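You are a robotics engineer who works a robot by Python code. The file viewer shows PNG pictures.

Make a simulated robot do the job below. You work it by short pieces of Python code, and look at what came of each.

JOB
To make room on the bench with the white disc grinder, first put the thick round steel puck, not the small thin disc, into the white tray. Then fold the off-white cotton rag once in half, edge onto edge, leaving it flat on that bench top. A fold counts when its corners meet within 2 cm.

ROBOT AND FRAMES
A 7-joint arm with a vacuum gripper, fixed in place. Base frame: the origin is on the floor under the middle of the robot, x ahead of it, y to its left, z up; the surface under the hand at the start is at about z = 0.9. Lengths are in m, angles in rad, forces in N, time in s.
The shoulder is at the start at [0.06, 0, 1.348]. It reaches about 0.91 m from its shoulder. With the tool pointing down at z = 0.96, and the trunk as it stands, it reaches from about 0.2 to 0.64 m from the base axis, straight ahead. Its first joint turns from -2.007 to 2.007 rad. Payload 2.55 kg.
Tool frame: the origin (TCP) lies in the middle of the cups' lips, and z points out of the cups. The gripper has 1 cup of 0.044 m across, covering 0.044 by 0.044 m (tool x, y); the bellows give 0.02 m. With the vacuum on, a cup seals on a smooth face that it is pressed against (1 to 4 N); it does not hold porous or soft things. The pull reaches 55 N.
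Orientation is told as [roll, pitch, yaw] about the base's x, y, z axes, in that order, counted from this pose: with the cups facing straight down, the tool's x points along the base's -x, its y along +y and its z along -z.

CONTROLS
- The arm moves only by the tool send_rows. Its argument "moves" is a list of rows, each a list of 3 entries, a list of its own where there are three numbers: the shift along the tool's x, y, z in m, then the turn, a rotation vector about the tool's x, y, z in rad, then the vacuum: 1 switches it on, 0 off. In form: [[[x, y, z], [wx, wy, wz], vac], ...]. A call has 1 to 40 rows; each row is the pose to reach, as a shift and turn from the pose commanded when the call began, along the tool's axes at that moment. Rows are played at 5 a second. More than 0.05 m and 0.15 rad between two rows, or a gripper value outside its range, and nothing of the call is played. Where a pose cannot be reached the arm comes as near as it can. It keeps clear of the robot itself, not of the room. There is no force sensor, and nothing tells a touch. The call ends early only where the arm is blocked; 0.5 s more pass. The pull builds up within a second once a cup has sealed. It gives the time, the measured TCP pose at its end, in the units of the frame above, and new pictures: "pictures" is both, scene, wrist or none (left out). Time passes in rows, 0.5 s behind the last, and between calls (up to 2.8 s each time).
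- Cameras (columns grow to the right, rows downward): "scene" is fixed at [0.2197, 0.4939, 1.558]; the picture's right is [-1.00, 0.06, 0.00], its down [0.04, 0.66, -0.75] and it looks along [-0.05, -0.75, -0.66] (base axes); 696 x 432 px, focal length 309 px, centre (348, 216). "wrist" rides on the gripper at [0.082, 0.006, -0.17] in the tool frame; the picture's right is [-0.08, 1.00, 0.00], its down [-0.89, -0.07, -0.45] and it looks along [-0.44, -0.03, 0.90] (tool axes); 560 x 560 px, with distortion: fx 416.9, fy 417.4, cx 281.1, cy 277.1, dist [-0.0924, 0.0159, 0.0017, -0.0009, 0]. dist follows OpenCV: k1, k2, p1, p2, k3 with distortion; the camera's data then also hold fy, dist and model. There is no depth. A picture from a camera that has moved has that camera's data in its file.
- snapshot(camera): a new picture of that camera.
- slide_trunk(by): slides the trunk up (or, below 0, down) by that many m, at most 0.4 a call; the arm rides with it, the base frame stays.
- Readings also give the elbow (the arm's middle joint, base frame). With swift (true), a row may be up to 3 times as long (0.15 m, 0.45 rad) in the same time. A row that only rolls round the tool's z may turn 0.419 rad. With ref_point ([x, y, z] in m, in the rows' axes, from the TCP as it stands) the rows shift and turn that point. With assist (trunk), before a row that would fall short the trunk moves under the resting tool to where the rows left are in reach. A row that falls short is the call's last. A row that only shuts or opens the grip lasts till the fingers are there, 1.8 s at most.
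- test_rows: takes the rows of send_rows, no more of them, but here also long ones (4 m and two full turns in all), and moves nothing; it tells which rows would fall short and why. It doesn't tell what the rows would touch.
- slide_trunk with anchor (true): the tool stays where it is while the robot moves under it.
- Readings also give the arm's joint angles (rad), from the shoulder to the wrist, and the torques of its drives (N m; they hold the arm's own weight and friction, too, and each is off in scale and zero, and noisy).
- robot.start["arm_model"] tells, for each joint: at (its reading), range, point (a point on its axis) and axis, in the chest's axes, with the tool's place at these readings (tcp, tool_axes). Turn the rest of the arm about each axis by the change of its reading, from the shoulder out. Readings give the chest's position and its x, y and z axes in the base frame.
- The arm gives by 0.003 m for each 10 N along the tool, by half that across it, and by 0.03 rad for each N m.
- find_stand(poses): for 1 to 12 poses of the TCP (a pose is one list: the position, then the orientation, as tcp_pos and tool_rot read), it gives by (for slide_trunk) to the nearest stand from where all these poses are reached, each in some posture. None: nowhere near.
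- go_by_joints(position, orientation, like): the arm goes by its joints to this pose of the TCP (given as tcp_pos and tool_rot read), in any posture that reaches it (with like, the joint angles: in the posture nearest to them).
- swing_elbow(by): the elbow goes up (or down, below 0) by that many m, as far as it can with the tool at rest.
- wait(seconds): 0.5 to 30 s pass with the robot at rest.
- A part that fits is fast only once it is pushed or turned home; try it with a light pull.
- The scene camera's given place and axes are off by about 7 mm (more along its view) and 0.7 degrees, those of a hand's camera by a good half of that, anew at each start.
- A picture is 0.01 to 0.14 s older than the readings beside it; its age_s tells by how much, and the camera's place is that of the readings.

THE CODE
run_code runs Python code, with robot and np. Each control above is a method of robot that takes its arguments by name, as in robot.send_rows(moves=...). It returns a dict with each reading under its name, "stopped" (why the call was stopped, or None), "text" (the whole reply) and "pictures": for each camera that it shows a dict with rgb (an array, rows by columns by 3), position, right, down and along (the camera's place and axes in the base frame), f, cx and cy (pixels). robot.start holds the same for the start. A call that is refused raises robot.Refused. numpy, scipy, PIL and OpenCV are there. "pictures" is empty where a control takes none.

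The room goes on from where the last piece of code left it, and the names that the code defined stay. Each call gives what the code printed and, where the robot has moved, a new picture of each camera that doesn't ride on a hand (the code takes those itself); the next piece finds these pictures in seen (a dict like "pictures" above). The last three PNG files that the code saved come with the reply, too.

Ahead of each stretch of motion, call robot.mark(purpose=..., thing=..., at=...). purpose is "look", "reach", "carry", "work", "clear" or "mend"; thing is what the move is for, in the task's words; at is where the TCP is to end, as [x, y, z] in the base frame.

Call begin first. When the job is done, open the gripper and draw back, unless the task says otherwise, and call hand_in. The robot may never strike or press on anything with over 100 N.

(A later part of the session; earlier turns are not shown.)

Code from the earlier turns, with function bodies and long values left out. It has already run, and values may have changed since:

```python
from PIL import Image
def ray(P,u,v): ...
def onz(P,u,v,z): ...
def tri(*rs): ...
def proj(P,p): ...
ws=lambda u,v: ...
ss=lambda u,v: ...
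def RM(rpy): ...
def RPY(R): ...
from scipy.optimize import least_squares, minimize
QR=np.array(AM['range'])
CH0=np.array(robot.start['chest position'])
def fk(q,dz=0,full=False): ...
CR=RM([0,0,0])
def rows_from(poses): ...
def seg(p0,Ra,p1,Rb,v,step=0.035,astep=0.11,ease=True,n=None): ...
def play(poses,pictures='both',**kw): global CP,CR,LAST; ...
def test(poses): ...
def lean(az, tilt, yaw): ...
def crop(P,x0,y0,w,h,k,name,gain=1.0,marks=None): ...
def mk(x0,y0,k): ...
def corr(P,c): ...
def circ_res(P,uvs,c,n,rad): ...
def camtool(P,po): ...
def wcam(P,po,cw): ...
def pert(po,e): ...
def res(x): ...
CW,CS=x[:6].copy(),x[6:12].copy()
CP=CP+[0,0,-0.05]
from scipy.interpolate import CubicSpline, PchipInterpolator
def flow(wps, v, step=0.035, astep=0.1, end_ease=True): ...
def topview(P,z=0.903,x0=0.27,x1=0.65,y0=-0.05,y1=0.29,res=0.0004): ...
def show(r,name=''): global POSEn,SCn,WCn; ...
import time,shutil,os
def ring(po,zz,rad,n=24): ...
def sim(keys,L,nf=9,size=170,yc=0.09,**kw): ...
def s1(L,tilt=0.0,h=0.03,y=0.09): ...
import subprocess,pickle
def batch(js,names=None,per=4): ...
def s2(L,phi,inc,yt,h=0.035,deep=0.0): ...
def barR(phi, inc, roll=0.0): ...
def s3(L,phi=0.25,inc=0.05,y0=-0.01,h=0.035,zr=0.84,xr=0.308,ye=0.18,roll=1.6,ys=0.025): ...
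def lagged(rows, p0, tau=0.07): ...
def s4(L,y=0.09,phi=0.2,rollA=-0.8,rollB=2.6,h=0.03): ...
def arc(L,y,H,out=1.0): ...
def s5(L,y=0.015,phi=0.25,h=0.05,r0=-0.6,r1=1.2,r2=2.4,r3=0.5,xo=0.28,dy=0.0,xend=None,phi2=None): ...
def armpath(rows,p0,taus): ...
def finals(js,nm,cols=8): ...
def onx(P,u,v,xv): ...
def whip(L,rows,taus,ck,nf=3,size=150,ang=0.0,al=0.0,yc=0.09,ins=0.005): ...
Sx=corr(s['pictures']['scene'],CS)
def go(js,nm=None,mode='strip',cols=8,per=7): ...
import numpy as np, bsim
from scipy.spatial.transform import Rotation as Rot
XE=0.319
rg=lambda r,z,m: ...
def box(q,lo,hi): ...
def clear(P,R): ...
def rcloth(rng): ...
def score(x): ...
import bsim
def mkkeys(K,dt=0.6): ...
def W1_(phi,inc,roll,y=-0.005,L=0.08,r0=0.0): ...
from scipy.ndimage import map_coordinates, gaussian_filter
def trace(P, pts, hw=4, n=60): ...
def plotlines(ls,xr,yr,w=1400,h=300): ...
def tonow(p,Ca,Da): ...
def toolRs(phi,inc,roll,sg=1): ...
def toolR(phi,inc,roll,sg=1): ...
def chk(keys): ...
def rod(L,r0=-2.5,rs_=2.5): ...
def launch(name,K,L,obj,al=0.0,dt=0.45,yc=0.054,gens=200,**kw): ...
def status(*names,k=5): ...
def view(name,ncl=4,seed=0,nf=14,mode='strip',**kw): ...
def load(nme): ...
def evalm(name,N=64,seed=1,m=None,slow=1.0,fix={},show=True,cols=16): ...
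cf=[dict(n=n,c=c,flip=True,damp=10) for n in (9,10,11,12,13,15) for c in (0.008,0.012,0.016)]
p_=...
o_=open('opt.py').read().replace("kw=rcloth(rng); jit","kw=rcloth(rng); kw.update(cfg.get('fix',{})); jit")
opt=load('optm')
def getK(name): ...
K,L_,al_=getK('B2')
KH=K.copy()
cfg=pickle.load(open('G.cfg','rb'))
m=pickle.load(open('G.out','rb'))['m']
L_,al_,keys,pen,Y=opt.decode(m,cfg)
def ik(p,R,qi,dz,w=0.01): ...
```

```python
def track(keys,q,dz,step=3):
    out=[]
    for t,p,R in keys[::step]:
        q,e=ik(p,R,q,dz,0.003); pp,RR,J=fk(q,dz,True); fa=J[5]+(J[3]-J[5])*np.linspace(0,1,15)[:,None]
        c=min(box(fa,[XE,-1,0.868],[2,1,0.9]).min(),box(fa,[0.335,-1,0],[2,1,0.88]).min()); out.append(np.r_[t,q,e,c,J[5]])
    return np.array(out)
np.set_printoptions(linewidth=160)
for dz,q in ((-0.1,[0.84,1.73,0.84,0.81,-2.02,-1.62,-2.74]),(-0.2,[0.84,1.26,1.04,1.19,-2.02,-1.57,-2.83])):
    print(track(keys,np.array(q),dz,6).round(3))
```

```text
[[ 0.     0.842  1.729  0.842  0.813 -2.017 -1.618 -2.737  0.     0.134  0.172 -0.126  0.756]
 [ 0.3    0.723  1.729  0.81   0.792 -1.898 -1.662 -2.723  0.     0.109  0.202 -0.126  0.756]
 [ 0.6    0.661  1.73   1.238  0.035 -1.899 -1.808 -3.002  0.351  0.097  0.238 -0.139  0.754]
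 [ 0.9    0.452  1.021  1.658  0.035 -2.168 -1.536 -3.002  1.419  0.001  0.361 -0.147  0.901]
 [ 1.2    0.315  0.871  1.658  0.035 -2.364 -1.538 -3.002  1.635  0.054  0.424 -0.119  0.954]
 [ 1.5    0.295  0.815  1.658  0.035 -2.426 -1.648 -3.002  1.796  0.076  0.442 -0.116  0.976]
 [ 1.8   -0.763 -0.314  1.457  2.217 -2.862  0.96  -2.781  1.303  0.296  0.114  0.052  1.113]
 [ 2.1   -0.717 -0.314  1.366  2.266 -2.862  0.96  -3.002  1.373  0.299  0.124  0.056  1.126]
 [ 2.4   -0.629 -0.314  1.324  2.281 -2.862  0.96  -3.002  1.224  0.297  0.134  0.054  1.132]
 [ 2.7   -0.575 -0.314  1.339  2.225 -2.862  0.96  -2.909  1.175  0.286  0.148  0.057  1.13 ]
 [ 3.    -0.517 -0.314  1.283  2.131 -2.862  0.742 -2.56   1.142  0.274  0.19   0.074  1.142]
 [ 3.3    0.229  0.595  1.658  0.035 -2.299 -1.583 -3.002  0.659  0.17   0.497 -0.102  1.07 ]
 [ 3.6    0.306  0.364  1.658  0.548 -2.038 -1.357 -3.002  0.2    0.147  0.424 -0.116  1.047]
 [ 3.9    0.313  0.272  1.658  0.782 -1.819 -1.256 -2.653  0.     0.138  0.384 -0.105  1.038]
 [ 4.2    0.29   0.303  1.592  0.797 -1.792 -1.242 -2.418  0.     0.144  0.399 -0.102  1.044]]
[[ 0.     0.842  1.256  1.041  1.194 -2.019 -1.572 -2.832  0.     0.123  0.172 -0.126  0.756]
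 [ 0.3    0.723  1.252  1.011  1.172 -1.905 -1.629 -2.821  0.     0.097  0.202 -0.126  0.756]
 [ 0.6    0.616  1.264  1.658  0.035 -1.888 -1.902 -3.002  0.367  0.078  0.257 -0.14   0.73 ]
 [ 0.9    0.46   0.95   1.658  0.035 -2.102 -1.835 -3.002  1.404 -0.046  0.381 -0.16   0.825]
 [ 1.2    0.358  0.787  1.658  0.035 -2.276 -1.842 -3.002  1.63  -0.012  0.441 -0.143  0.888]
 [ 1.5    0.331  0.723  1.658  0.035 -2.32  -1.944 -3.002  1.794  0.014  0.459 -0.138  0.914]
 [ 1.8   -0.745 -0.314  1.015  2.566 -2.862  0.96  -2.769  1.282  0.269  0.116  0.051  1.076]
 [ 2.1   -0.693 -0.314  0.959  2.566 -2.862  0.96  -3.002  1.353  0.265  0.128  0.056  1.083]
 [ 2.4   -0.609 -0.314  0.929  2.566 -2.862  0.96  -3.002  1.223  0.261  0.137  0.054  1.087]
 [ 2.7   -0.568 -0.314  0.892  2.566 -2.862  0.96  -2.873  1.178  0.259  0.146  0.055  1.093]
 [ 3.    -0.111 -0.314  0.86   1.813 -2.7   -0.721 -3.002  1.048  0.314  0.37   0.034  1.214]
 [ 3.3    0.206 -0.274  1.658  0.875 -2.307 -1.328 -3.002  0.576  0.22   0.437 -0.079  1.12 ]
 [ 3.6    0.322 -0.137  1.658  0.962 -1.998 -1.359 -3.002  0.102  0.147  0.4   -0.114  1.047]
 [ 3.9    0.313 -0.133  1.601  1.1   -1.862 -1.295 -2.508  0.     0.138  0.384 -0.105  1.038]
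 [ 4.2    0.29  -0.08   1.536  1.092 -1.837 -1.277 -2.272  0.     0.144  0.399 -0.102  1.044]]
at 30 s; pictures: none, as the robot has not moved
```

```python
open('G.stop','w').close(); time.sleep(90)
p_=open('plan.py').read()
p_=p_.replace("def clear(P,R):",'''_b=np.linspace(0.05,2.05,200); _q3,_q4=np.minimum(_b*0.9,1.6),_b
_u=0.157*np.exp(0j)+0.161*np.exp(1j*(_q3+0.223))+0.3182*np.exp(1j*(_q3+_q4-0.113))
def arm(P,R,zs=1.248):
    wr=P-0.273*R[:,:,2]; az=np.arctan2(wr[:,1],wr[:,0]-0.06); w=(wr[:,2]-zs)+1j*np.hypot(wr[:,1],wr[:,0]-0.06); d=-np.abs(w)
    f=lambda a:np.interp(d,-np.abs(_u),a); q2=np.angle(w)-f(np.unwrap(np.angle(_u))); th=q2+f(_q3)+f(_q4)
    M=Rot.from_euler('ZY',np.c_[az,th]).as_matrix().transpose(0,2,1)@R
    q=np.c_[-az,q2,f(_q3),f(_q4),np.arctan2(-M[:,1,2],-M[:,0,2]),-np.arccos(np.clip(M[:,2,2],-1,1)),np.arctan2(-M[:,2,1],M[:,2,0])]
    return q,wr,-np.c_[np.sin(th-0.06)*np.cos(az),np.sin(th-0.06)*np.sin(az),np.cos(th-0.06)]
def clear(P,R):''')
p_=p_.replace("wr=P-0.273*R[:,:,2]; rd=wr-[0.06,0,0]; rd[:,2]=0; rd=0.22*rd/np.linalg.norm(rd,axis=1)[:,None]+[0,0,0.975]","_,wr,rd=arm(P,R)").replace("[XE,-1,0.868]","[XE,-1,0.865]").replace("[0.056]*4","[0.06]*4")
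open('plan.py','w').write(p_)
o_=open('opt.py').read()
o_=o_.replace("R=toolRv(Y[:,3:]); sh=","""R=toolRv(Y[:,3:]); q=arm(P,R)[0]; q7=np.unwrap(q[:,6]); q7-=2*np.pi*np.round((q7[0]-2.5)/2/np.pi); ex=q7-np.clip(q7,-2.85,2.85); Y[:,5]+=ex; R=toolRv(Y[:,3:]); pen+=0.01*np.abs(ex).mean()+0.1*max(0,-1.93-q[:,5].min())+0.1*max(0,np.abs(q[:,4]).max()-2.75); sh=""")
open('opt.py','w').write(o_); opt=load('optm')
K,L_,al_=getK('G'); K[:,5]+=np.array([0.65,0.65,0.65,0.6,0.6,0.65,0.7,0.8,1.0]); print(K.round(3),L_,al_)
c_=launch('G2',K,L_,'full',al=al_,dt=0.3,sig=0.5,good=0.025,fix=dict(flip=False))
L_,al_,keys,pen,Y=opt.decode(c_['v0'],c_); print(pen); print(np.c_[Y,opt.arm(np.array([k[1] for k in keys]),np.array([k[2] for k in keys]))[0]][::6].round(3))
K2=K.copy(); K2[:,5]+=np.array([1.2,1.2,1.2,1.1,0.9,0.9,0.8,0.7,0.5]); K2[:3,3]+=0.05
launch('G3',K2,L_,'full',al=al_,dt=0.3,sig=0.6,good=0.025,fix=dict(flip=False))
time.sleep(3000); status('G2','G3',k=4)
```

```text
[[ 0.311  0.121  0.797  0.418 -0.159  0.041]
 [ 0.312  0.118  0.831  0.399 -0.196  2.438]
 [ 0.289  0.102  0.85   0.177 -0.076  2.472]
 [ 0.282  0.1    0.898  0.252 -0.195  2.825]
 [ 0.303  0.097  0.926  0.357 -0.211  3.94 ]
 [ 0.336  0.083  0.944  0.189  0.086  3.277]
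 [ 0.371  0.092  0.951  0.038  0.317  2.734]
 [ 0.413  0.124  0.932  0.121  0.376  1.934]
 [ 0.453  0.144  0.936  0.234  0.374  0.709]] 0.06286480246212933 0.0007298241005760442
0.004468833680740858
[[ 0.281  0.121  0.797  0.418 -0.159  0.056  0.847  1.762  0.776  0.863 -2.024 -1.619  2.85 ]
 [ 0.311  0.121  0.797  0.418 -0.16   0.096  0.727  1.758  0.752  0.835 -1.904 -1.666  2.85 ]
 [ 0.312  0.12   0.807  0.415 -0.174  1.001  0.721  1.73   0.767  0.852 -1.905 -1.679  1.942]
 [ 0.312  0.119  0.823  0.406 -0.192  2.199  0.717  1.67   0.799  0.888 -1.914 -1.694  0.736]
 [ 0.301  0.11   0.839  0.285 -0.135  2.455  0.736  1.513  0.853  0.947 -2.036 -1.63   0.533]
 [ 0.285  0.101  0.871  0.201 -0.126  2.58   0.767  1.346  0.924  1.027 -2.148 -1.612  0.43 ]
 [ 0.286  0.099  0.909  0.294 -0.204  3.212  0.811  1.253  0.997  1.108 -2.116 -1.664 -0.259]
 [ 0.303  0.095  0.929  0.351 -0.202  3.92   0.801  1.152  1.045  1.161 -2.051 -1.675 -0.974]
 [ 0.31   0.083  0.942  0.217  0.038  3.387  0.762  0.791  1.139  1.265 -2.114 -1.505 -0.291]
 [ 0.354  0.088  0.972  0.061  0.272  2.897  0.561  0.451  1.169  1.299 -2.114 -1.41   0.441]
 [ 0.391  0.105  0.943  0.065  0.356  2.382  0.445  0.539  1.112  1.236 -2.025 -1.319  1.004]
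 [ 0.417  0.126  0.932  0.131  0.376  1.833  0.37   0.561  1.108  1.231 -1.894 -1.262  1.557]
 [ 0.433  0.138  0.933  0.195  0.375  1.144  0.33   0.546  1.119  1.243 -1.791 -1.237  2.243]
 [ 0.451  0.144  0.935  0.234  0.374  0.714  0.301  0.549  1.111  1.234 -1.731 -1.225  2.691]
 [ 0.48   0.144  0.97   0.234  0.374  0.709  0.278  0.476  1.09   1.212 -1.75  -1.238  2.818]]
G2 50 None
[[0.045 0.033 0.032 0.03  0.03  0.023 0.026 0.029 0.03  0.022 0.024 0.026 0.026]
 [0.004 0.004 0.004 0.004 0.003 0.003 0.003 0.003 0.003 0.003 0.003 0.004 0.003]
 [0.348 0.457 0.5   0.469 0.461 0.617 0.531 0.488 0.535 0.676 0.641 0.617 0.609]]
G3 43 None
[[0.108 0.056 0.05  0.048 0.038 0.035 0.033 0.03  0.033 0.03  0.023]
 [0.004 0.004 0.004 0.004 0.004 0.003 0.004 0.004 0.004 0.003 0.003]
 [0.062 0.258 0.227 0.262 0.32  0.434 0.445 0.445 0.445 0.504 0.568]]
at 30 s; pictures: none, as the robot has not moved
```

```python
open('G3.stop','w').close()
cfg=pickle.load(open('G2.cfg','rb')); mG=pickle.load(open('G2.out','rb'))['m']; L_,al_,keys,pen,Y=opt.decode(mG,cfg)
print(L_,al_,pen); print(np.c_[[k[0] for k in keys],Y,opt.arm(np.array([k[1] for k in keys]),np.array([k[2] for k in keys]))[0][:,4:]][::5].round(3))
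js=[];nm=[]
for ck in (dict(n=11,c=0.017,mut=1.2,mub=0.5),dict(n=13,c=0.016,mut=1.0,mub=0.7),dict(n=11,c=0.017,mut=1.2,mub=0.5,flip=True),dict(n=15,c=0.016,mut=1.5,mub=0.6)):
    j=opt.mkjob(mG,cfg,dict(ck,front=True),np.zeros(4)); j.update(nf=14,o=(0.37,0.055,0.9),size=120); js.append(j); nm.append((str(ck),))
rs=go(js,nm)
```

```text
0.06453770621753949 -0.019412025259187445 0.002518958596557413
[[ 0.     0.276  0.124  0.794  0.424 -0.132  0.119 -2.027 -1.58   2.768]
 [ 0.25   0.306  0.124  0.794  0.424 -0.132  0.119 -1.904 -1.63   2.805]
 [ 0.5    0.31   0.124  0.8    0.423 -0.154  0.61  -1.892 -1.657  2.32 ]
 [ 0.75   0.312  0.123  0.814  0.418 -0.191  1.582 -1.891 -1.696  1.348]
 [ 1.     0.309  0.12   0.83   0.386 -0.203  2.329 -1.928 -1.702  0.608]
 [ 1.25   0.286  0.102  0.852  0.222 -0.191  2.742 -2.129 -1.685  0.273]
 [ 1.5    0.284  0.095  0.884  0.246 -0.095  2.761 -2.15  -1.57   0.233]
 [ 1.75   0.3    0.089  0.917  0.285 -0.121  3.258 -2.103 -1.61  -0.258]
 [ 2.     0.32   0.082  0.933  0.289 -0.099  3.14  -2.063 -1.62  -0.093]
 [ 2.25   0.339  0.075  0.942  0.282  0.002  2.638 -2.033 -1.554  0.474]
 [ 2.5    0.364  0.087  0.952  0.133  0.179  2.537 -2.047 -1.457  0.735]
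 [ 2.75   0.388  0.104  0.945  0.127  0.299  2.204 -1.977 -1.347  1.131]
 [ 3.     0.413  0.124  0.934  0.142  0.371  1.716 -1.891 -1.264  1.662]
 [ 3.25   0.447  0.145  0.931  0.186  0.403  1.337 -1.784 -1.211  2.093]
 [ 3.5    0.474  0.146  0.949  0.19   0.405  1.308 -1.788 -1.218  2.211]]
s 12
at 30 s; pictures: a.png
```

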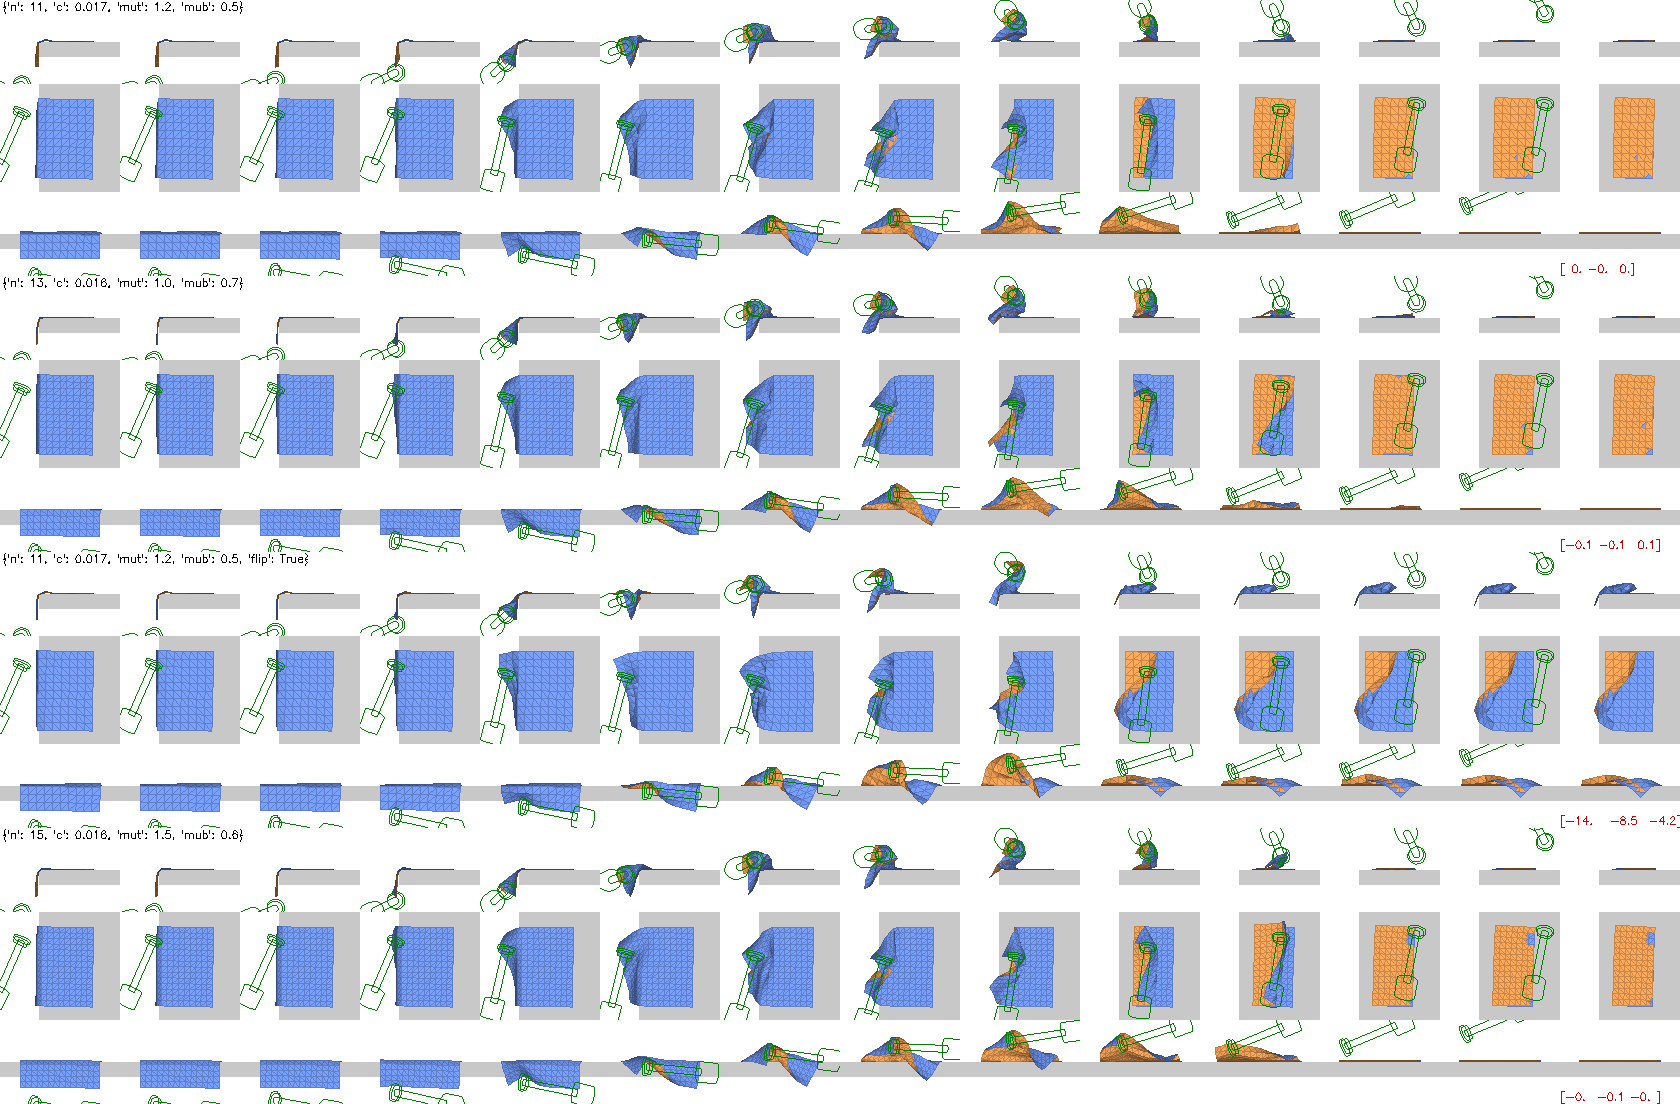

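```python
cup0=np.array([0.4834,0.0776]); cen0=np.array([0.3924,0.0805]); offc=cup0-cen0
def rz(a): return np.array([[np.cos(a),-np.sin(a)],[np.sin(a),np.cos(a)]])
wp=np.array([[0.3924,0.0805,0],[0.435,0.105,-0.35],[0.44,0.11,-0.8],[0.415,0.088,-1.3],[0.382,0.064,-1.596]])
u=np.r_[0,np.cumsum(np.maximum(np.linalg.norm(np.diff(wp[:,:2],axis=0),axis=1)/0.02,np.abs(np.diff(wp[:,2]))/0.13))]; f=PchipInterpolator(u,wp); n=17; t=np.arange(1,n+1)/n; t=0.6*t+0.4*(3*t*t-2*t**3)
pth=[];dmin=9; base=CP.copy(); Rb=CR.copy()
for a in f(t*u[-1]):
    c=a[:2]+rz(a[2])@offc; pth.append((np.array([base[0]+c[0]-cup0[0],base[1]+c[1]-cup0[1],0.895]),Rot.from_euler('z',a[2]).as_matrix()@Rb,0))
    loc=rz(-a[2])@(np.array([0.484,-0.031])-a[:2]); dmin=min(dmin,np.linalg.norm(np.maximum(np.abs(loc)-0.1,0)))
print('tray gap',dmin); t=test(pth)
if 'every row' in t and dmin>0.012:
    robot.mark(purpose='work',thing='off-white cotton rag',at=pth[-1][0].tolist())
    r=play(pth); show(r)
    Image.fromarray(topview(SCn,z=0.902,x0=0.26,x1=0.58,y0=-0.10,y1=0.22)).save('c.png')
```

```text
tray gap 0.004298019784161666
every row is in reach
at 30 s; pictures: scene
```

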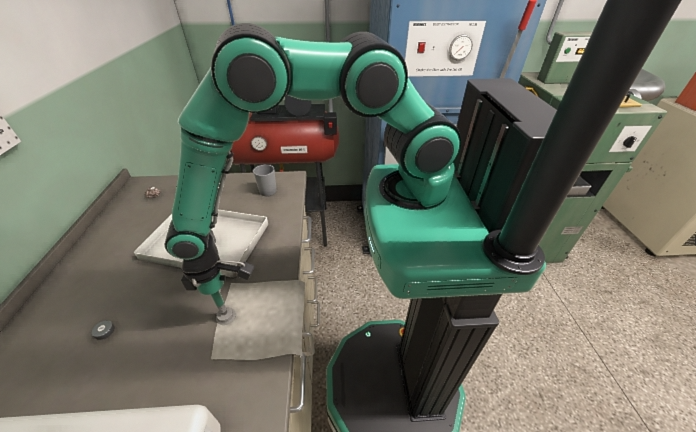

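```python
wp=np.array([[0.3924,0.0805,0],[0.425,0.125,-0.3],[0.44,0.13,-0.8],[0.415,0.102,-1.3],[0.378,0.07,-1.596]])
u=np.r_[0,np.cumsum(np.maximum(np.linalg.norm(np.diff(wp[:,:2],axis=0),axis=1)/0.02,np.abs(np.diff(wp[:,2]))/0.13))]; f=PchipInterpolator(u,wp); n=17; t=np.arange(1,n+1)/n; t=0.6*t+0.4*(3*t*t-2*t**3)
pth=[];ds=[]
for a in f(t*u[-1]):
    c=a[:2]+rz(a[2])@offc; pth.append((np.array([base[0]+c[0]-cup0[0],base[1]+c[1]-cup0[1],0.895]),Rot.from_euler('z',a[2]).as_matrix()@Rb,0))
    loc=rz(-a[2])@(np.array([0.484,-0.031])-a[:2]); ds.append(np.linalg.norm(np.maximum(np.abs(loc)-0.1,0)))
print('tray gap',np.round(ds,3)); t=test(pth)
if 'every row' in t and min(ds)>0.009:
    robot.mark(purpose='work',thing='off-white cotton rag',at=pth[-1][0].tolist())
    r=play(pth); show(r)
    Image.fromarray(topview(SCn,z=0.902,x0=0.26,x1=0.58,y0=-0.10,y1=0.22)).save('c.png')
```

```text
tray gap [0.018 0.026 0.032 0.033 0.028 0.026 0.03  0.04  0.049 0.056 0.057 0.054 0.048 0.038 0.026 0.012 0.009]
every row is in reach
at 30 s; pictures: scene
```

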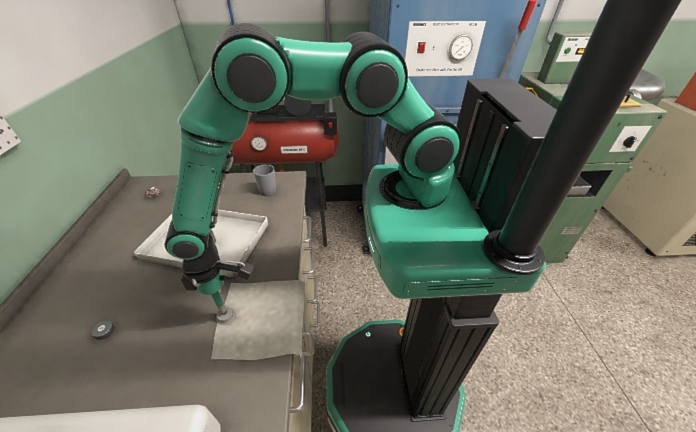

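```python
wp[-1]=[0.376,0.08,-1.596]; wp[-2,1]=0.106
u=np.r_[0,np.cumsum(np.maximum(np.linalg.norm(np.diff(wp[:,:2],axis=0),axis=1)/0.02,np.abs(np.diff(wp[:,2]))/0.13))]; f=PchipInterpolator(u,wp); t=np.arange(1,n+1)/n; t=0.6*t+0.4*(3*t*t-2*t**3)
pth=[]
for a in f(t*u[-1]):
    c=a[:2]+rz(a[2])@offc; pth.append((np.array([base[0]+c[0]-cup0[0],base[1]+c[1]-cup0[1],0.895]),Rot.from_euler('z',a[2]).as_matrix()@Rb,0))
robot.mark(purpose='work',thing='off-white cotton rag',at=pth[-1][0].tolist())
r=play(pth); show(r)
Image.fromarray(topview(SCn,z=0.902,x0=0.26,x1=0.58,y0=-0.10,y1=0.22)).save('c.png')
```

```text
stopped None [] t 34.1 tcp [0.3675, -0.0034, 0.8994] cmd [ 0.3704 -0.0025  0.895 ] rot [0.002, 0.0, -1.659] cmd [ 0.     0.    -1.664]
 q [0.017, 0.456, 0.675, 1.866, 0.017, 0.145, 1.627] tau [-0.54, -10.84, -7.28, -1.98, 0.03, 0.03, -0.05] chest [0.0011, 0.0016, 1.3044]
at 34 s; pictures: scene, a.png, b.png, c.png
```

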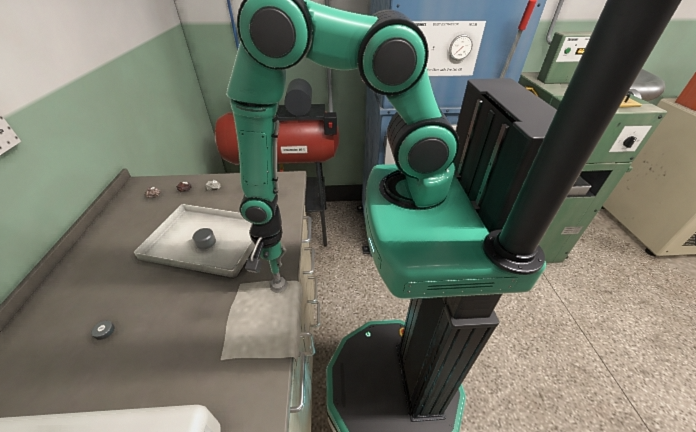

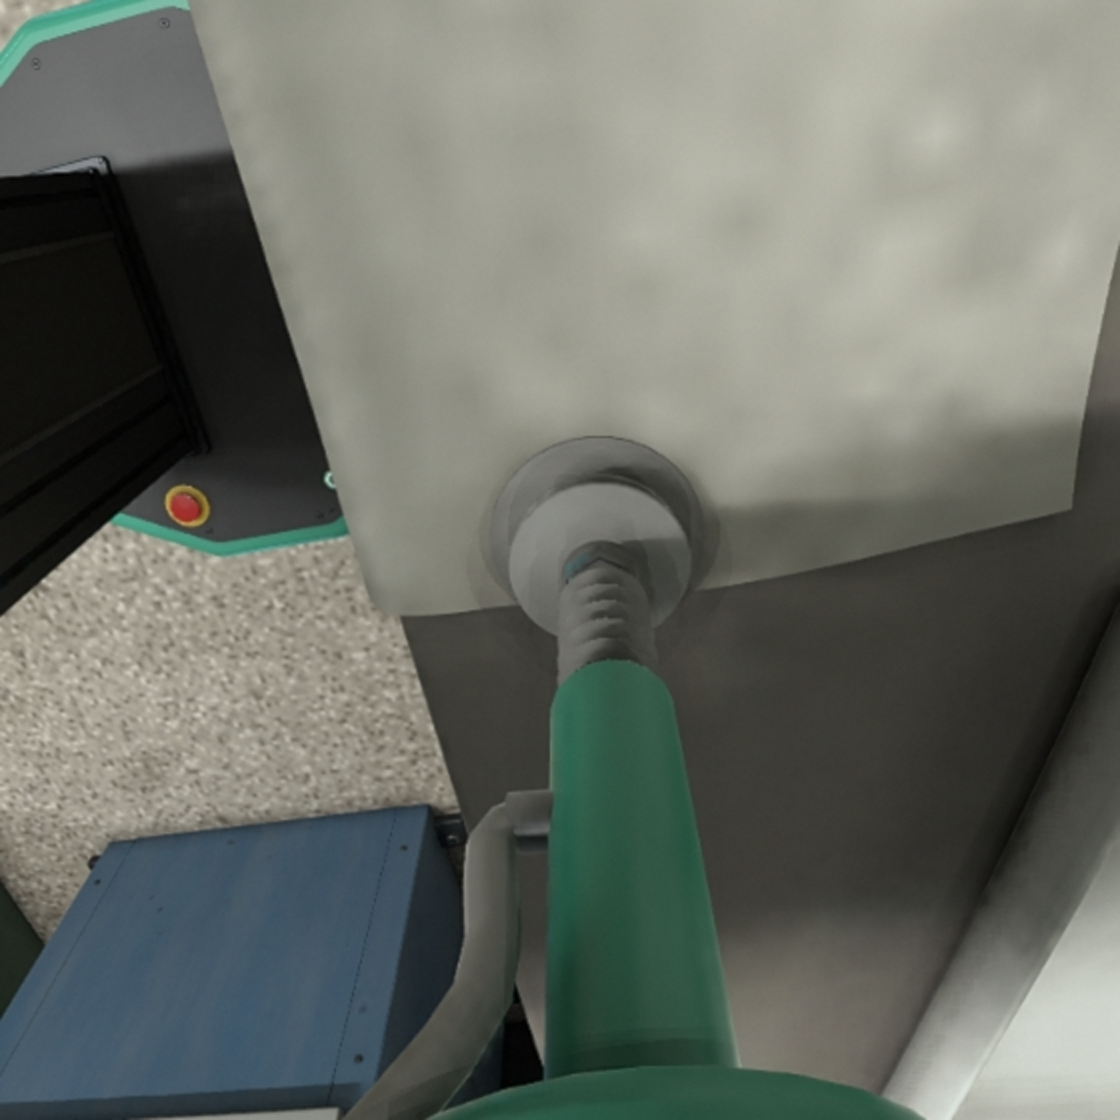

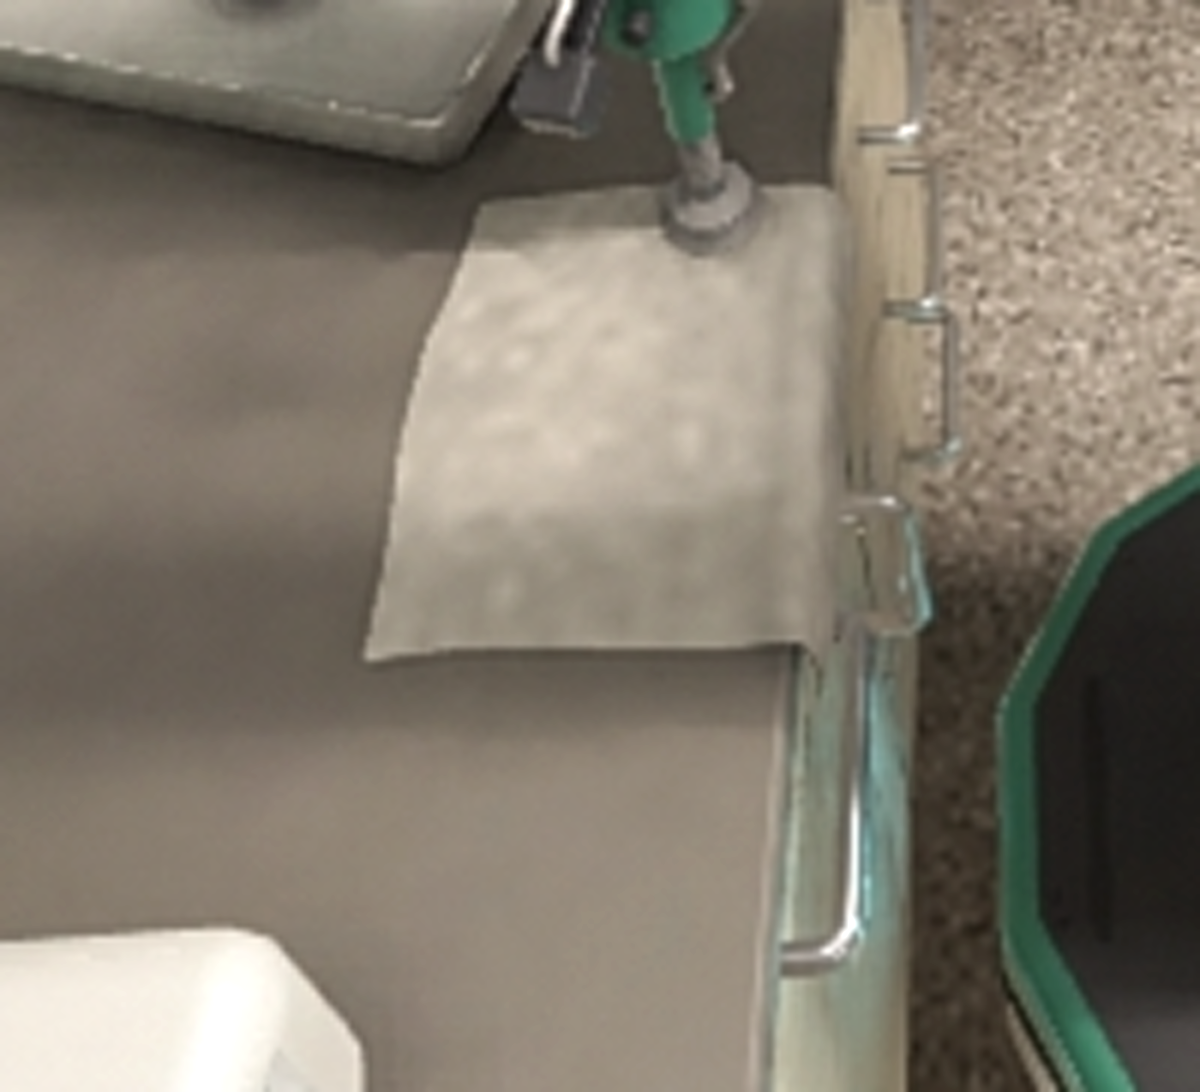

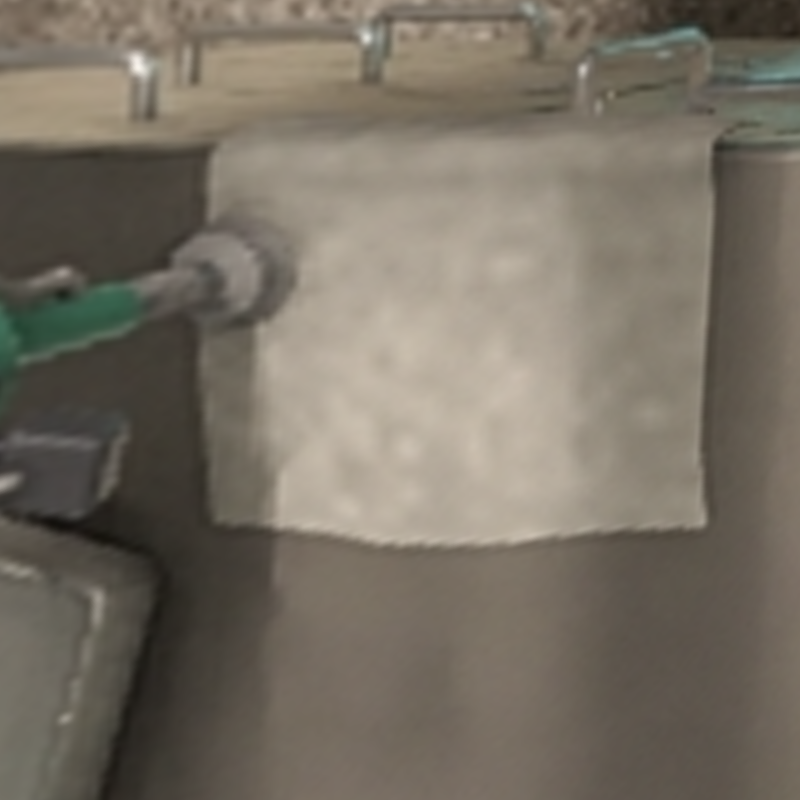

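```python
g3=CP+[-0.018,-0.030,0]; R3=Rot.from_euler('z',-0.008).as_matrix()@CR
robot.mark(purpose='work',thing='off-white cotton rag',at=g3.tolist())
r=play(seg(CP,CR,g3,R3,0,step=0.012)+[(g3+[0,0,0.008],R3,0),(g3+[0,0,0.02],R3,0)]); show(r)
t1=topview(SCn,z=0.902,x0=0.26,x1=0.52,y0=-0.10,y1=0.22); Image.fromarray(t1).save('c.png')
def farx(P,ys=(-0.02,0.05,0.12)):
    tv=topview(P,z=0.902,x0=0.40,x1=0.48,y0=-0.04,y1=0.15,res=0.0002).astype(float).mean(2); return [round(0.40+0.0002*np.gradient(gaussian_filter(tv[:,int((y+0.04)/0.0002)-20:int((y+0.04)/0.0002)+20].mean(1),3)).argmin(),4) for y in ys]
print(farx(SCn),farx(WCn))
```

```text
stopped None [] t 36.1 tcp [0.3502, -0.0342, 0.9188] cmd [ 0.3524 -0.0325  0.915 ] rot [-0.002, -0.001, -1.667] cmd [ 0.     0.    -1.672]
 q [0.12, 0.372, 0.675, 1.95, 0.007, 0.147, 1.539] tau [-0.29, -10.24, -6.94, -2.09, 0.05, 0.07, -0.05] chest [0.001, 0.0014, 1.3044]
[np.float64(0.4516), np.float64(0.4584), np.float64(0.4518)] [np.float64(0.4722), np.float64(0.4672), np.float64(0.4)]
at 36 s; pictures: scene, a.png, b.png, c.png
```

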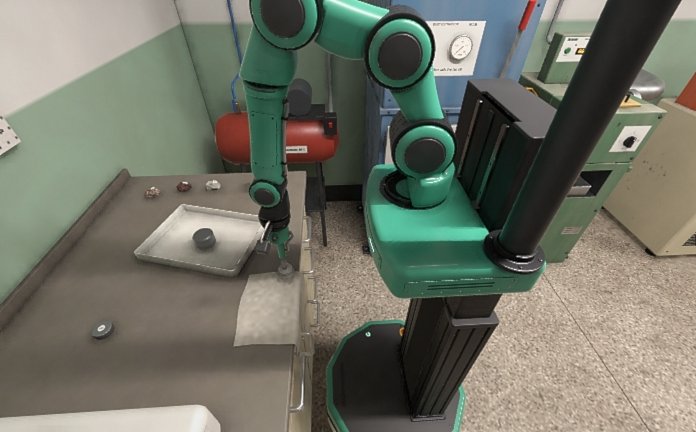

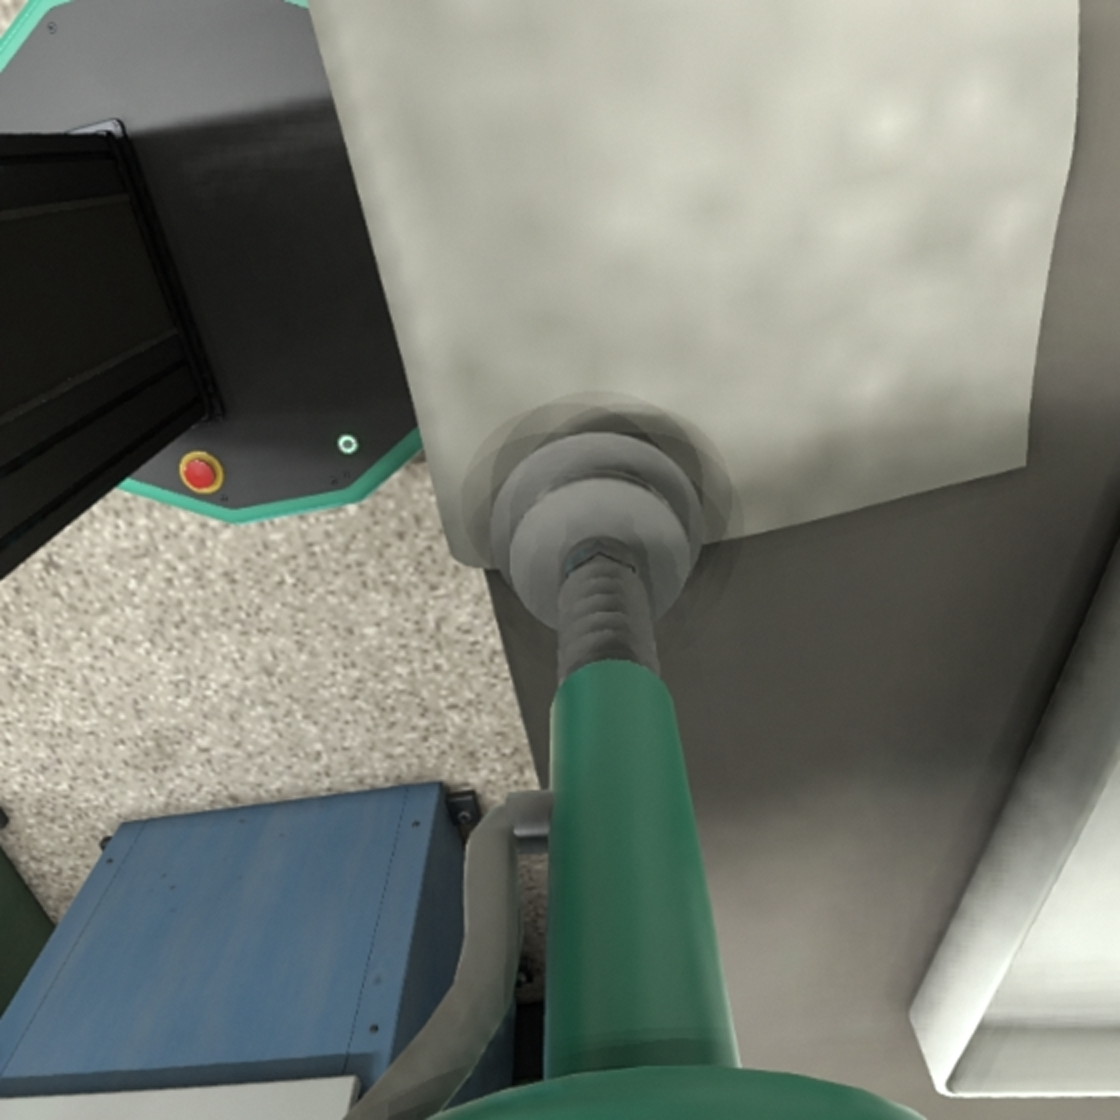

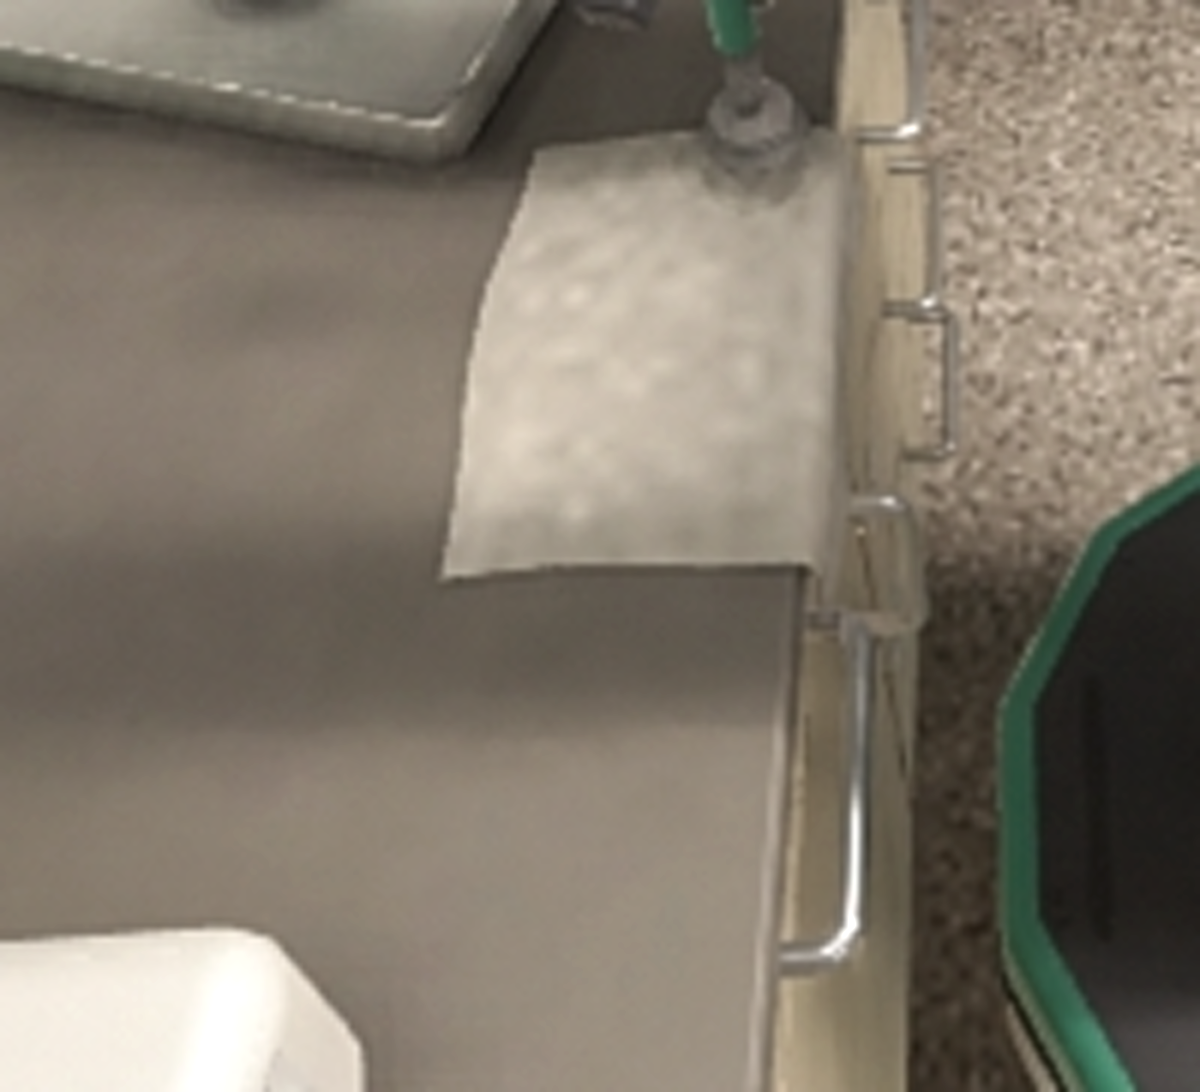

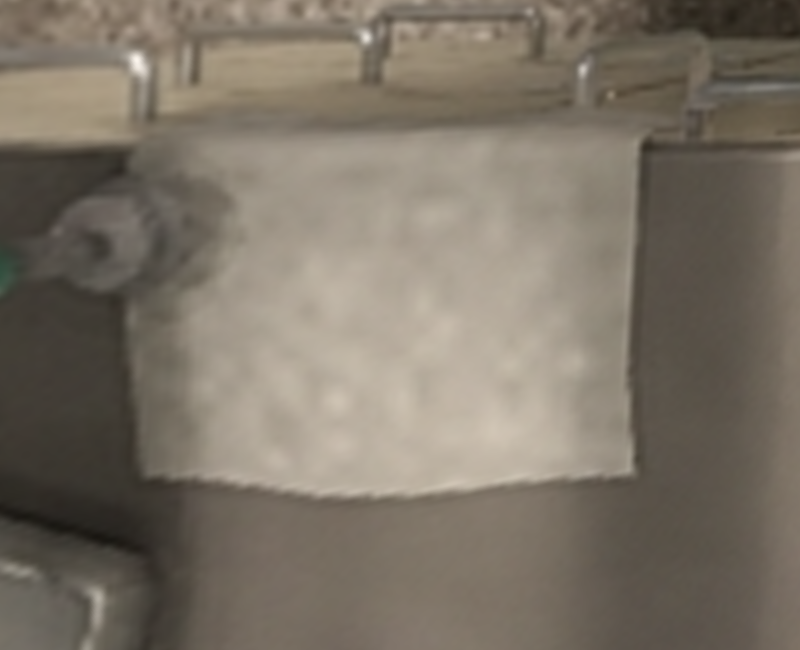

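```python
print(farx(corr(robot.snapshot(camera='scene')['pictures']['scene'],CS)))
status('G2',k=6)
cfg=pickle.load(open('G2.cfg','rb')); mG=pickle.load(open('G2.out','rb'))['m']; L_,al_,keys,pen,Y=opt.decode(mG,cfg); print(L_,al_,Y[0],Y[5])
dzn=1.3044-CH0[2]; qn=np.array(r['joint angles'])
def tclear(p,R):
    q=p+opt.PT[:,:3]@R.T
    return (np.minimum(box(q,[XE-0.012,-1,0.8],[2,1,0.91]),box(q,[0.43,-0.33,0.8],[0.8,-0.03,0.935]))-opt.PT[:,3]).min()
for up in ([0,0,0.03],[-0.03,0,0.06],[-0.06,0,0.05]):
  qa,e=ik(CP+up,CR,qn,dzn)
  for tgt in ([0.25,0.124,0.851],[0.24,0.124,0.9]):
    qb,e=ik(np.array(tgt),keys[0][2],np.array([0.9,1.7,0.8,0.9,-2.1,-1.55,2.75]),dzn,0.002); ps=[fk(qa+(qb-qa)*t,dzn) for t in np.linspace(0,1,21)]
    print(up,tgt,qb.round(2),round(e,4),'clear',round(min(tclear(*p) for p in ps),3)); 
print(np.array([p[0] for p in ps])[::2].round(3))
```

```text
[np.float64(0.4516), np.float64(0.4584), np.float64(0.4518)]
G2 53 None
[[0.043 0.03  0.031 0.025 0.026 0.031 0.023 0.024 0.025]
 [0.004 0.004 0.004 0.003 0.003 0.003 0.003 0.003 0.003]
 [0.367 0.503 0.451 0.581 0.542 0.495 0.635 0.654 0.625]]
0.0649073188866616 -0.020104219572637024 [ 0.2765  0.1229  0.794   0.4254 -0.154   0.1012] [ 0.3065  0.1229  0.794   0.4254 -0.154   0.1012]
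[0, 0, 0.03] [0.25, 0.124, 0.851] [ 0.99  1.78  0.8   0.88 -2.16 -1.55  2.78] 0.0 clear -0.066
[0, 0, 0.03] [0.24, 0.124, 0.9] [ 1.05  1.55  0.91  1.08 -2.21 -1.49  2.72] 0.0 clear -0.064
[-0.03, 0, 0.06] [0.25, 0.124, 0.851] [ 0.99  1.78  0.8   0.88 -2.16 -1.55  2.78] 0.0 clear -0.064
[-0.03, 0, 0.06] [0.24, 0.124, 0.9] [ 1.05  1.55  0.91  1.08 -2.21 -1.49  2.72] 0.0 clear -0.064
[-0.06, 0, 0.05] [0.25, 0.124, 0.851] [ 0.99  1.78  0.8   0.88 -2.16 -1.55  2.78] 0.0 clear -0.065
[-0.06, 0, 0.05] [0.24, 0.124, 0.9] [ 1.05  1.55  0.91  1.08 -2.21 -1.49  2.72] 0.0 clear -0.063
[[ 0.292 -0.032  0.965]
 [ 0.335 -0.063  0.935]
 [ 0.37  -0.08   0.903]
 [ 0.394 -0.084  0.873]
 [ 0.407 -0.073  0.846]
 [ 0.406 -0.051  0.827]
 [ 0.393 -0.019  0.817]
 [ 0.367  0.019  0.82 ]
 [ 0.332  0.058  0.836]
 [ 0.289  0.094  0.864]
 [ 0.24   0.124  0.9  ]]
at 37 s; pictures: none, as the robot has not moved
```

```python
open('G2.stop','w').close()
qa,e=ik(CP,CR,qn,dzn); tgt=np.array([0.255,0.123,0.851]); qd,e=ik(tgt,keys[0][2],np.array([0.99,1.78,0.8,0.88,-2.16,-1.55,2.78]),dzn,0.002)
def qpath(v,n=25):
    Q=np.vstack([qa,v.reshape(-1,7),qd]); return PchipInterpolator(np.linspace(0,1,len(Q)),Q)(np.linspace(0,1,n))
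def fkq(q):
    p,R,J=fk(q,dzn,True); return p,R,J
def resid(v):
    Q=qpath(v,19); F=[fkq(q) for q in Q]; P=np.array([f_[0] for f_ in F]); out=[np.diff(Q,axis=0).ravel()*0.3,np.diff(P,axis=0).ravel()*4]
    out.append([40*max(0,0.02-tclear(p,R)) if i>1 else 0 for i,(p,R,J) in enumerate(F)]); out.append([20*max(0,0.25-np.hypot(J[5][0]-0.06,J[5][1]))*(J[5][2]>0.95) for p,R,J in F])
    out.append([10*max(0,0.2-p[0]) for p in P]); out.append(3*Q[:,4]*np.exp(-(Q[:,5]/0.2)**2)); return np.concatenate(out)
sol=least_squares(resid,np.array([[0.2,0.3,0.8,1.95,0,-0.25,1.6],[0.5,0.7,0.9,1.6,-0.8,-0.6,2.0],[0.85,1.3,0.85,1.2,-1.8,-1.2,2.5]]).ravel(),max_nfev=25)
Q=qpath(sol.x,200); F=[fkq(q) for q in Q]; P=np.array([f_[0] for f_ in F]); P+=np.linspace(1,0,200)[:,None]*(CP-P[0])
dd=np.r_[0,np.cumsum([max(np.linalg.norm(P[i+1]-P[i])/0.035,Rot.from_matrix(F[i][1].T@F[i+1][1]).magnitude()/0.135,np.abs(Q[i+1]-Q[i]).max()/0.2) for i in range(199)])]; n=int(np.ceil(dd[-1]))+1
idx=[int(np.argmin(np.abs(dd-a))) for a in np.linspace(0,dd[-1],n+1)[1:]]
def orth(R): U,_,Vt=np.linalg.svd(R); return U@Vt
swing=[(P[i],orth(F[i][1]),0) for i in idx]; swing[-1]=(tgt,keys[0][2],0)
print(np.array([np.r_[P[i],Q[i],tclear(P[i],F[i][1]),F[i][2][5]] for i in idx]).round(2)); test(swing)
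```

```text
[[ 0.34 -0.05  0.92  0.17  0.37  0.67  1.93  0.03  0.21  1.6   0.01  0.35 -0.05  1.19]
 [ 0.34 -0.06  0.93  0.24  0.36  0.66  1.93  0.06  0.26  1.64  0.01  0.35 -0.07  1.2 ]
 [ 0.33 -0.08  0.93  0.3   0.36  0.65  1.93  0.08  0.3   1.67  0.02  0.35 -0.09  1.2 ]
 [ 0.33 -0.09  0.94  0.37  0.35  0.64  1.93  0.1   0.33  1.72  0.02  0.35 -0.11  1.21]
 [ 0.32 -0.11  0.94  0.44  0.35  0.63  1.93  0.11  0.35  1.76  0.02  0.34 -0.13  1.21]
 [ 0.31 -0.13  0.94  0.52  0.35  0.62  1.92  0.12  0.35  1.81  0.03  0.33 -0.16  1.21]
 [ 0.31 -0.15  0.94  0.59  0.35  0.62  1.92  0.12  0.35  1.86  0.03  0.32 -0.18  1.21]
 [ 0.29 -0.18  0.94  0.68  0.35  0.61  1.93  0.11  0.33  1.92  0.03  0.3  -0.2   1.21]
 [ 0.28 -0.2   0.93  0.76  0.37  0.61  1.96  0.08  0.24  1.98  0.02  0.28 -0.21  1.2 ]
 [ 0.26 -0.23  0.92  0.85  0.41  0.61  1.99  0.02  0.1   2.04  0.03  0.25 -0.22  1.19]
 [ 0.25 -0.25  0.91  0.94  0.46  0.61  2.02 -0.05 -0.07  2.1   0.04  0.22 -0.22  1.18]
 [ 0.24 -0.28  0.9   1.03  0.51  0.6   2.03 -0.12 -0.24  2.16  0.05  0.2  -0.23  1.16]
 [ 0.24 -0.31  0.89  1.11  0.58  0.59  2.01 -0.2  -0.38  2.2   0.05  0.18 -0.24  1.15]
 [ 0.24 -0.34  0.87  1.21  0.74  0.55  1.95 -0.33 -0.57  2.24  0.04  0.16 -0.25  1.11]
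 [ 0.25 -0.37  0.85  1.29  0.91  0.52  1.87 -0.46 -0.75  2.27  0.04  0.13 -0.26  1.07]
 [ 0.26 -0.37  0.83  1.36  1.05  0.48  1.81 -0.57 -0.89  2.3   0.03  0.11 -0.26  1.04]
 [ 0.26 -0.38  0.82  1.41  1.16  0.46  1.76 -0.66 -1.    2.31  0.03  0.1  -0.26  1.01]
 [ 0.27 -0.37  0.81  1.48  1.32  0.42  1.68 -0.78 -1.16  2.34  0.02  0.08 -0.25  0.97]
 [ 0.27 -0.36  0.81  1.53  1.43  0.39  1.63 -0.87 -1.26  2.36  0.02  0.07 -0.24  0.94]
 [ 0.28 -0.35  0.81  1.58  1.54  0.37  1.57 -0.96 -1.37  2.37  0.02  0.06 -0.22  0.91]
 [ 0.28 -0.32  0.81  1.65  1.71  0.33  1.49 -1.09 -1.52  2.4   0.02  0.04 -0.19  0.87]
 [ 0.28 -0.3   0.82  1.69  1.82  0.3   1.44 -1.17 -1.62  2.41  0.02  0.04 -0.17  0.85]
 [ 0.27 -0.28  0.83  1.73  1.92  0.28  1.39 -1.26 -1.71  2.43  0.02  0.04 -0.15  0.83]
 [ 0.27 -0.26  0.84  1.77  2.01  0.26  1.33 -1.34 -1.8   2.45  0.02  0.03 -0.13  0.81]
 [ 0.27 -0.24  0.85  1.81  2.1   0.23  1.29 -1.41 -1.88  2.46  0.03  0.03 -0.11  0.79]
 [ 0.26 -0.21  0.86  1.85  2.22  0.21  1.22 -1.52 -1.99  2.48  0.03  0.04 -0.08  0.77]
 [ 0.25 -0.18  0.88  1.89  2.32  0.18  1.16 -1.61 -2.07  2.5   0.04  0.04 -0.05  0.76]
 [ 0.24 -0.15  0.89  1.93  2.41  0.16  1.09 -1.73 -2.15  2.54  0.05  0.05 -0.03  0.74]
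 [ 0.24 -0.13  0.9   1.92  2.42  0.16  1.04 -1.82 -2.16  2.58  0.05  0.05 -0.04  0.74]
 [ 0.25 -0.11  0.9   1.88  2.41  0.19  1.   -1.89 -2.16  2.61  0.04  0.05 -0.04  0.74]
 [ 0.26 -0.08  0.91  1.82  2.39  0.24  0.97 -1.95 -2.14  2.64  0.03  0.05 -0.04  0.74]
 [ 0.26 -0.06  0.91  1.76  2.37  0.28  0.95 -1.99 -2.12  2.66  0.03  0.05 -0.04  0.74]
 [ 0.27 -0.04  0.91  1.69  2.34  0.33  0.93 -2.02 -2.09  2.68  0.02  0.05 -0.04  0.74]
 [ 0.27 -0.01  0.91  1.6   2.29  0.38  0.92 -2.05 -2.05  2.7   0.02  0.06 -0.05  0.74]
 [ 0.28  0.01  0.9   1.53  2.25  0.43  0.91 -2.07 -2.01  2.71  0.02  0.06 -0.06  0.75]
 [ 0.28  0.03  0.9   1.45  2.2   0.48  0.9  -2.09 -1.96  2.73  0.01  0.07 -0.06  0.75]
 [ 0.28  0.05  0.9   1.37  2.14  0.54  0.89 -2.11 -1.9   2.74  0.01  0.07 -0.07  0.76]
 [ 0.27  0.07  0.89  1.28  2.06  0.6   0.88 -2.12 -1.83  2.75  0.02  0.08 -0.08  0.77]
 [ 0.27  0.09  0.88  1.22  2.01  0.64  0.88 -2.12 -1.78  2.76  0.02  0.09 -0.09  0.78]
 [ 0.26  0.1   0.87  1.11  1.92  0.7   0.88 -2.13 -1.7   2.77  0.02  0.11 -0.11  0.79]
 [ 0.26  0.11  0.86  1.04  1.85  0.75  0.88 -2.13 -1.63  2.78  0.03  0.13 -0.11  0.8 ]
 [ 0.25  0.12  0.85  0.97  1.78  0.79  0.88 -2.13 -1.56  2.78  0.03  0.14 -0.12  0.81]]
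Traceback (most recent call last):
  File "code66", line 18, in <module>
    print(np.array([np.r_[P[i],Q[i],tclear(P[i],F[i][1]),F[i][2][5]] for i in idx]).round(2)); test(swing)
                                                                                               ~~~~^^^^^^^
  File "code6", line 26, in test
    t=robot.test_rows(moves=rows_from(poses))['text']; print(t); return t
      ~~~~~~~~~~~~~~~^^^^^^^^^^^^^^^^^^^^^^^^
Refused: the rows must be a list of 1 to 40 entries
at 37 s; pictures: none, as the robot has not moved
```

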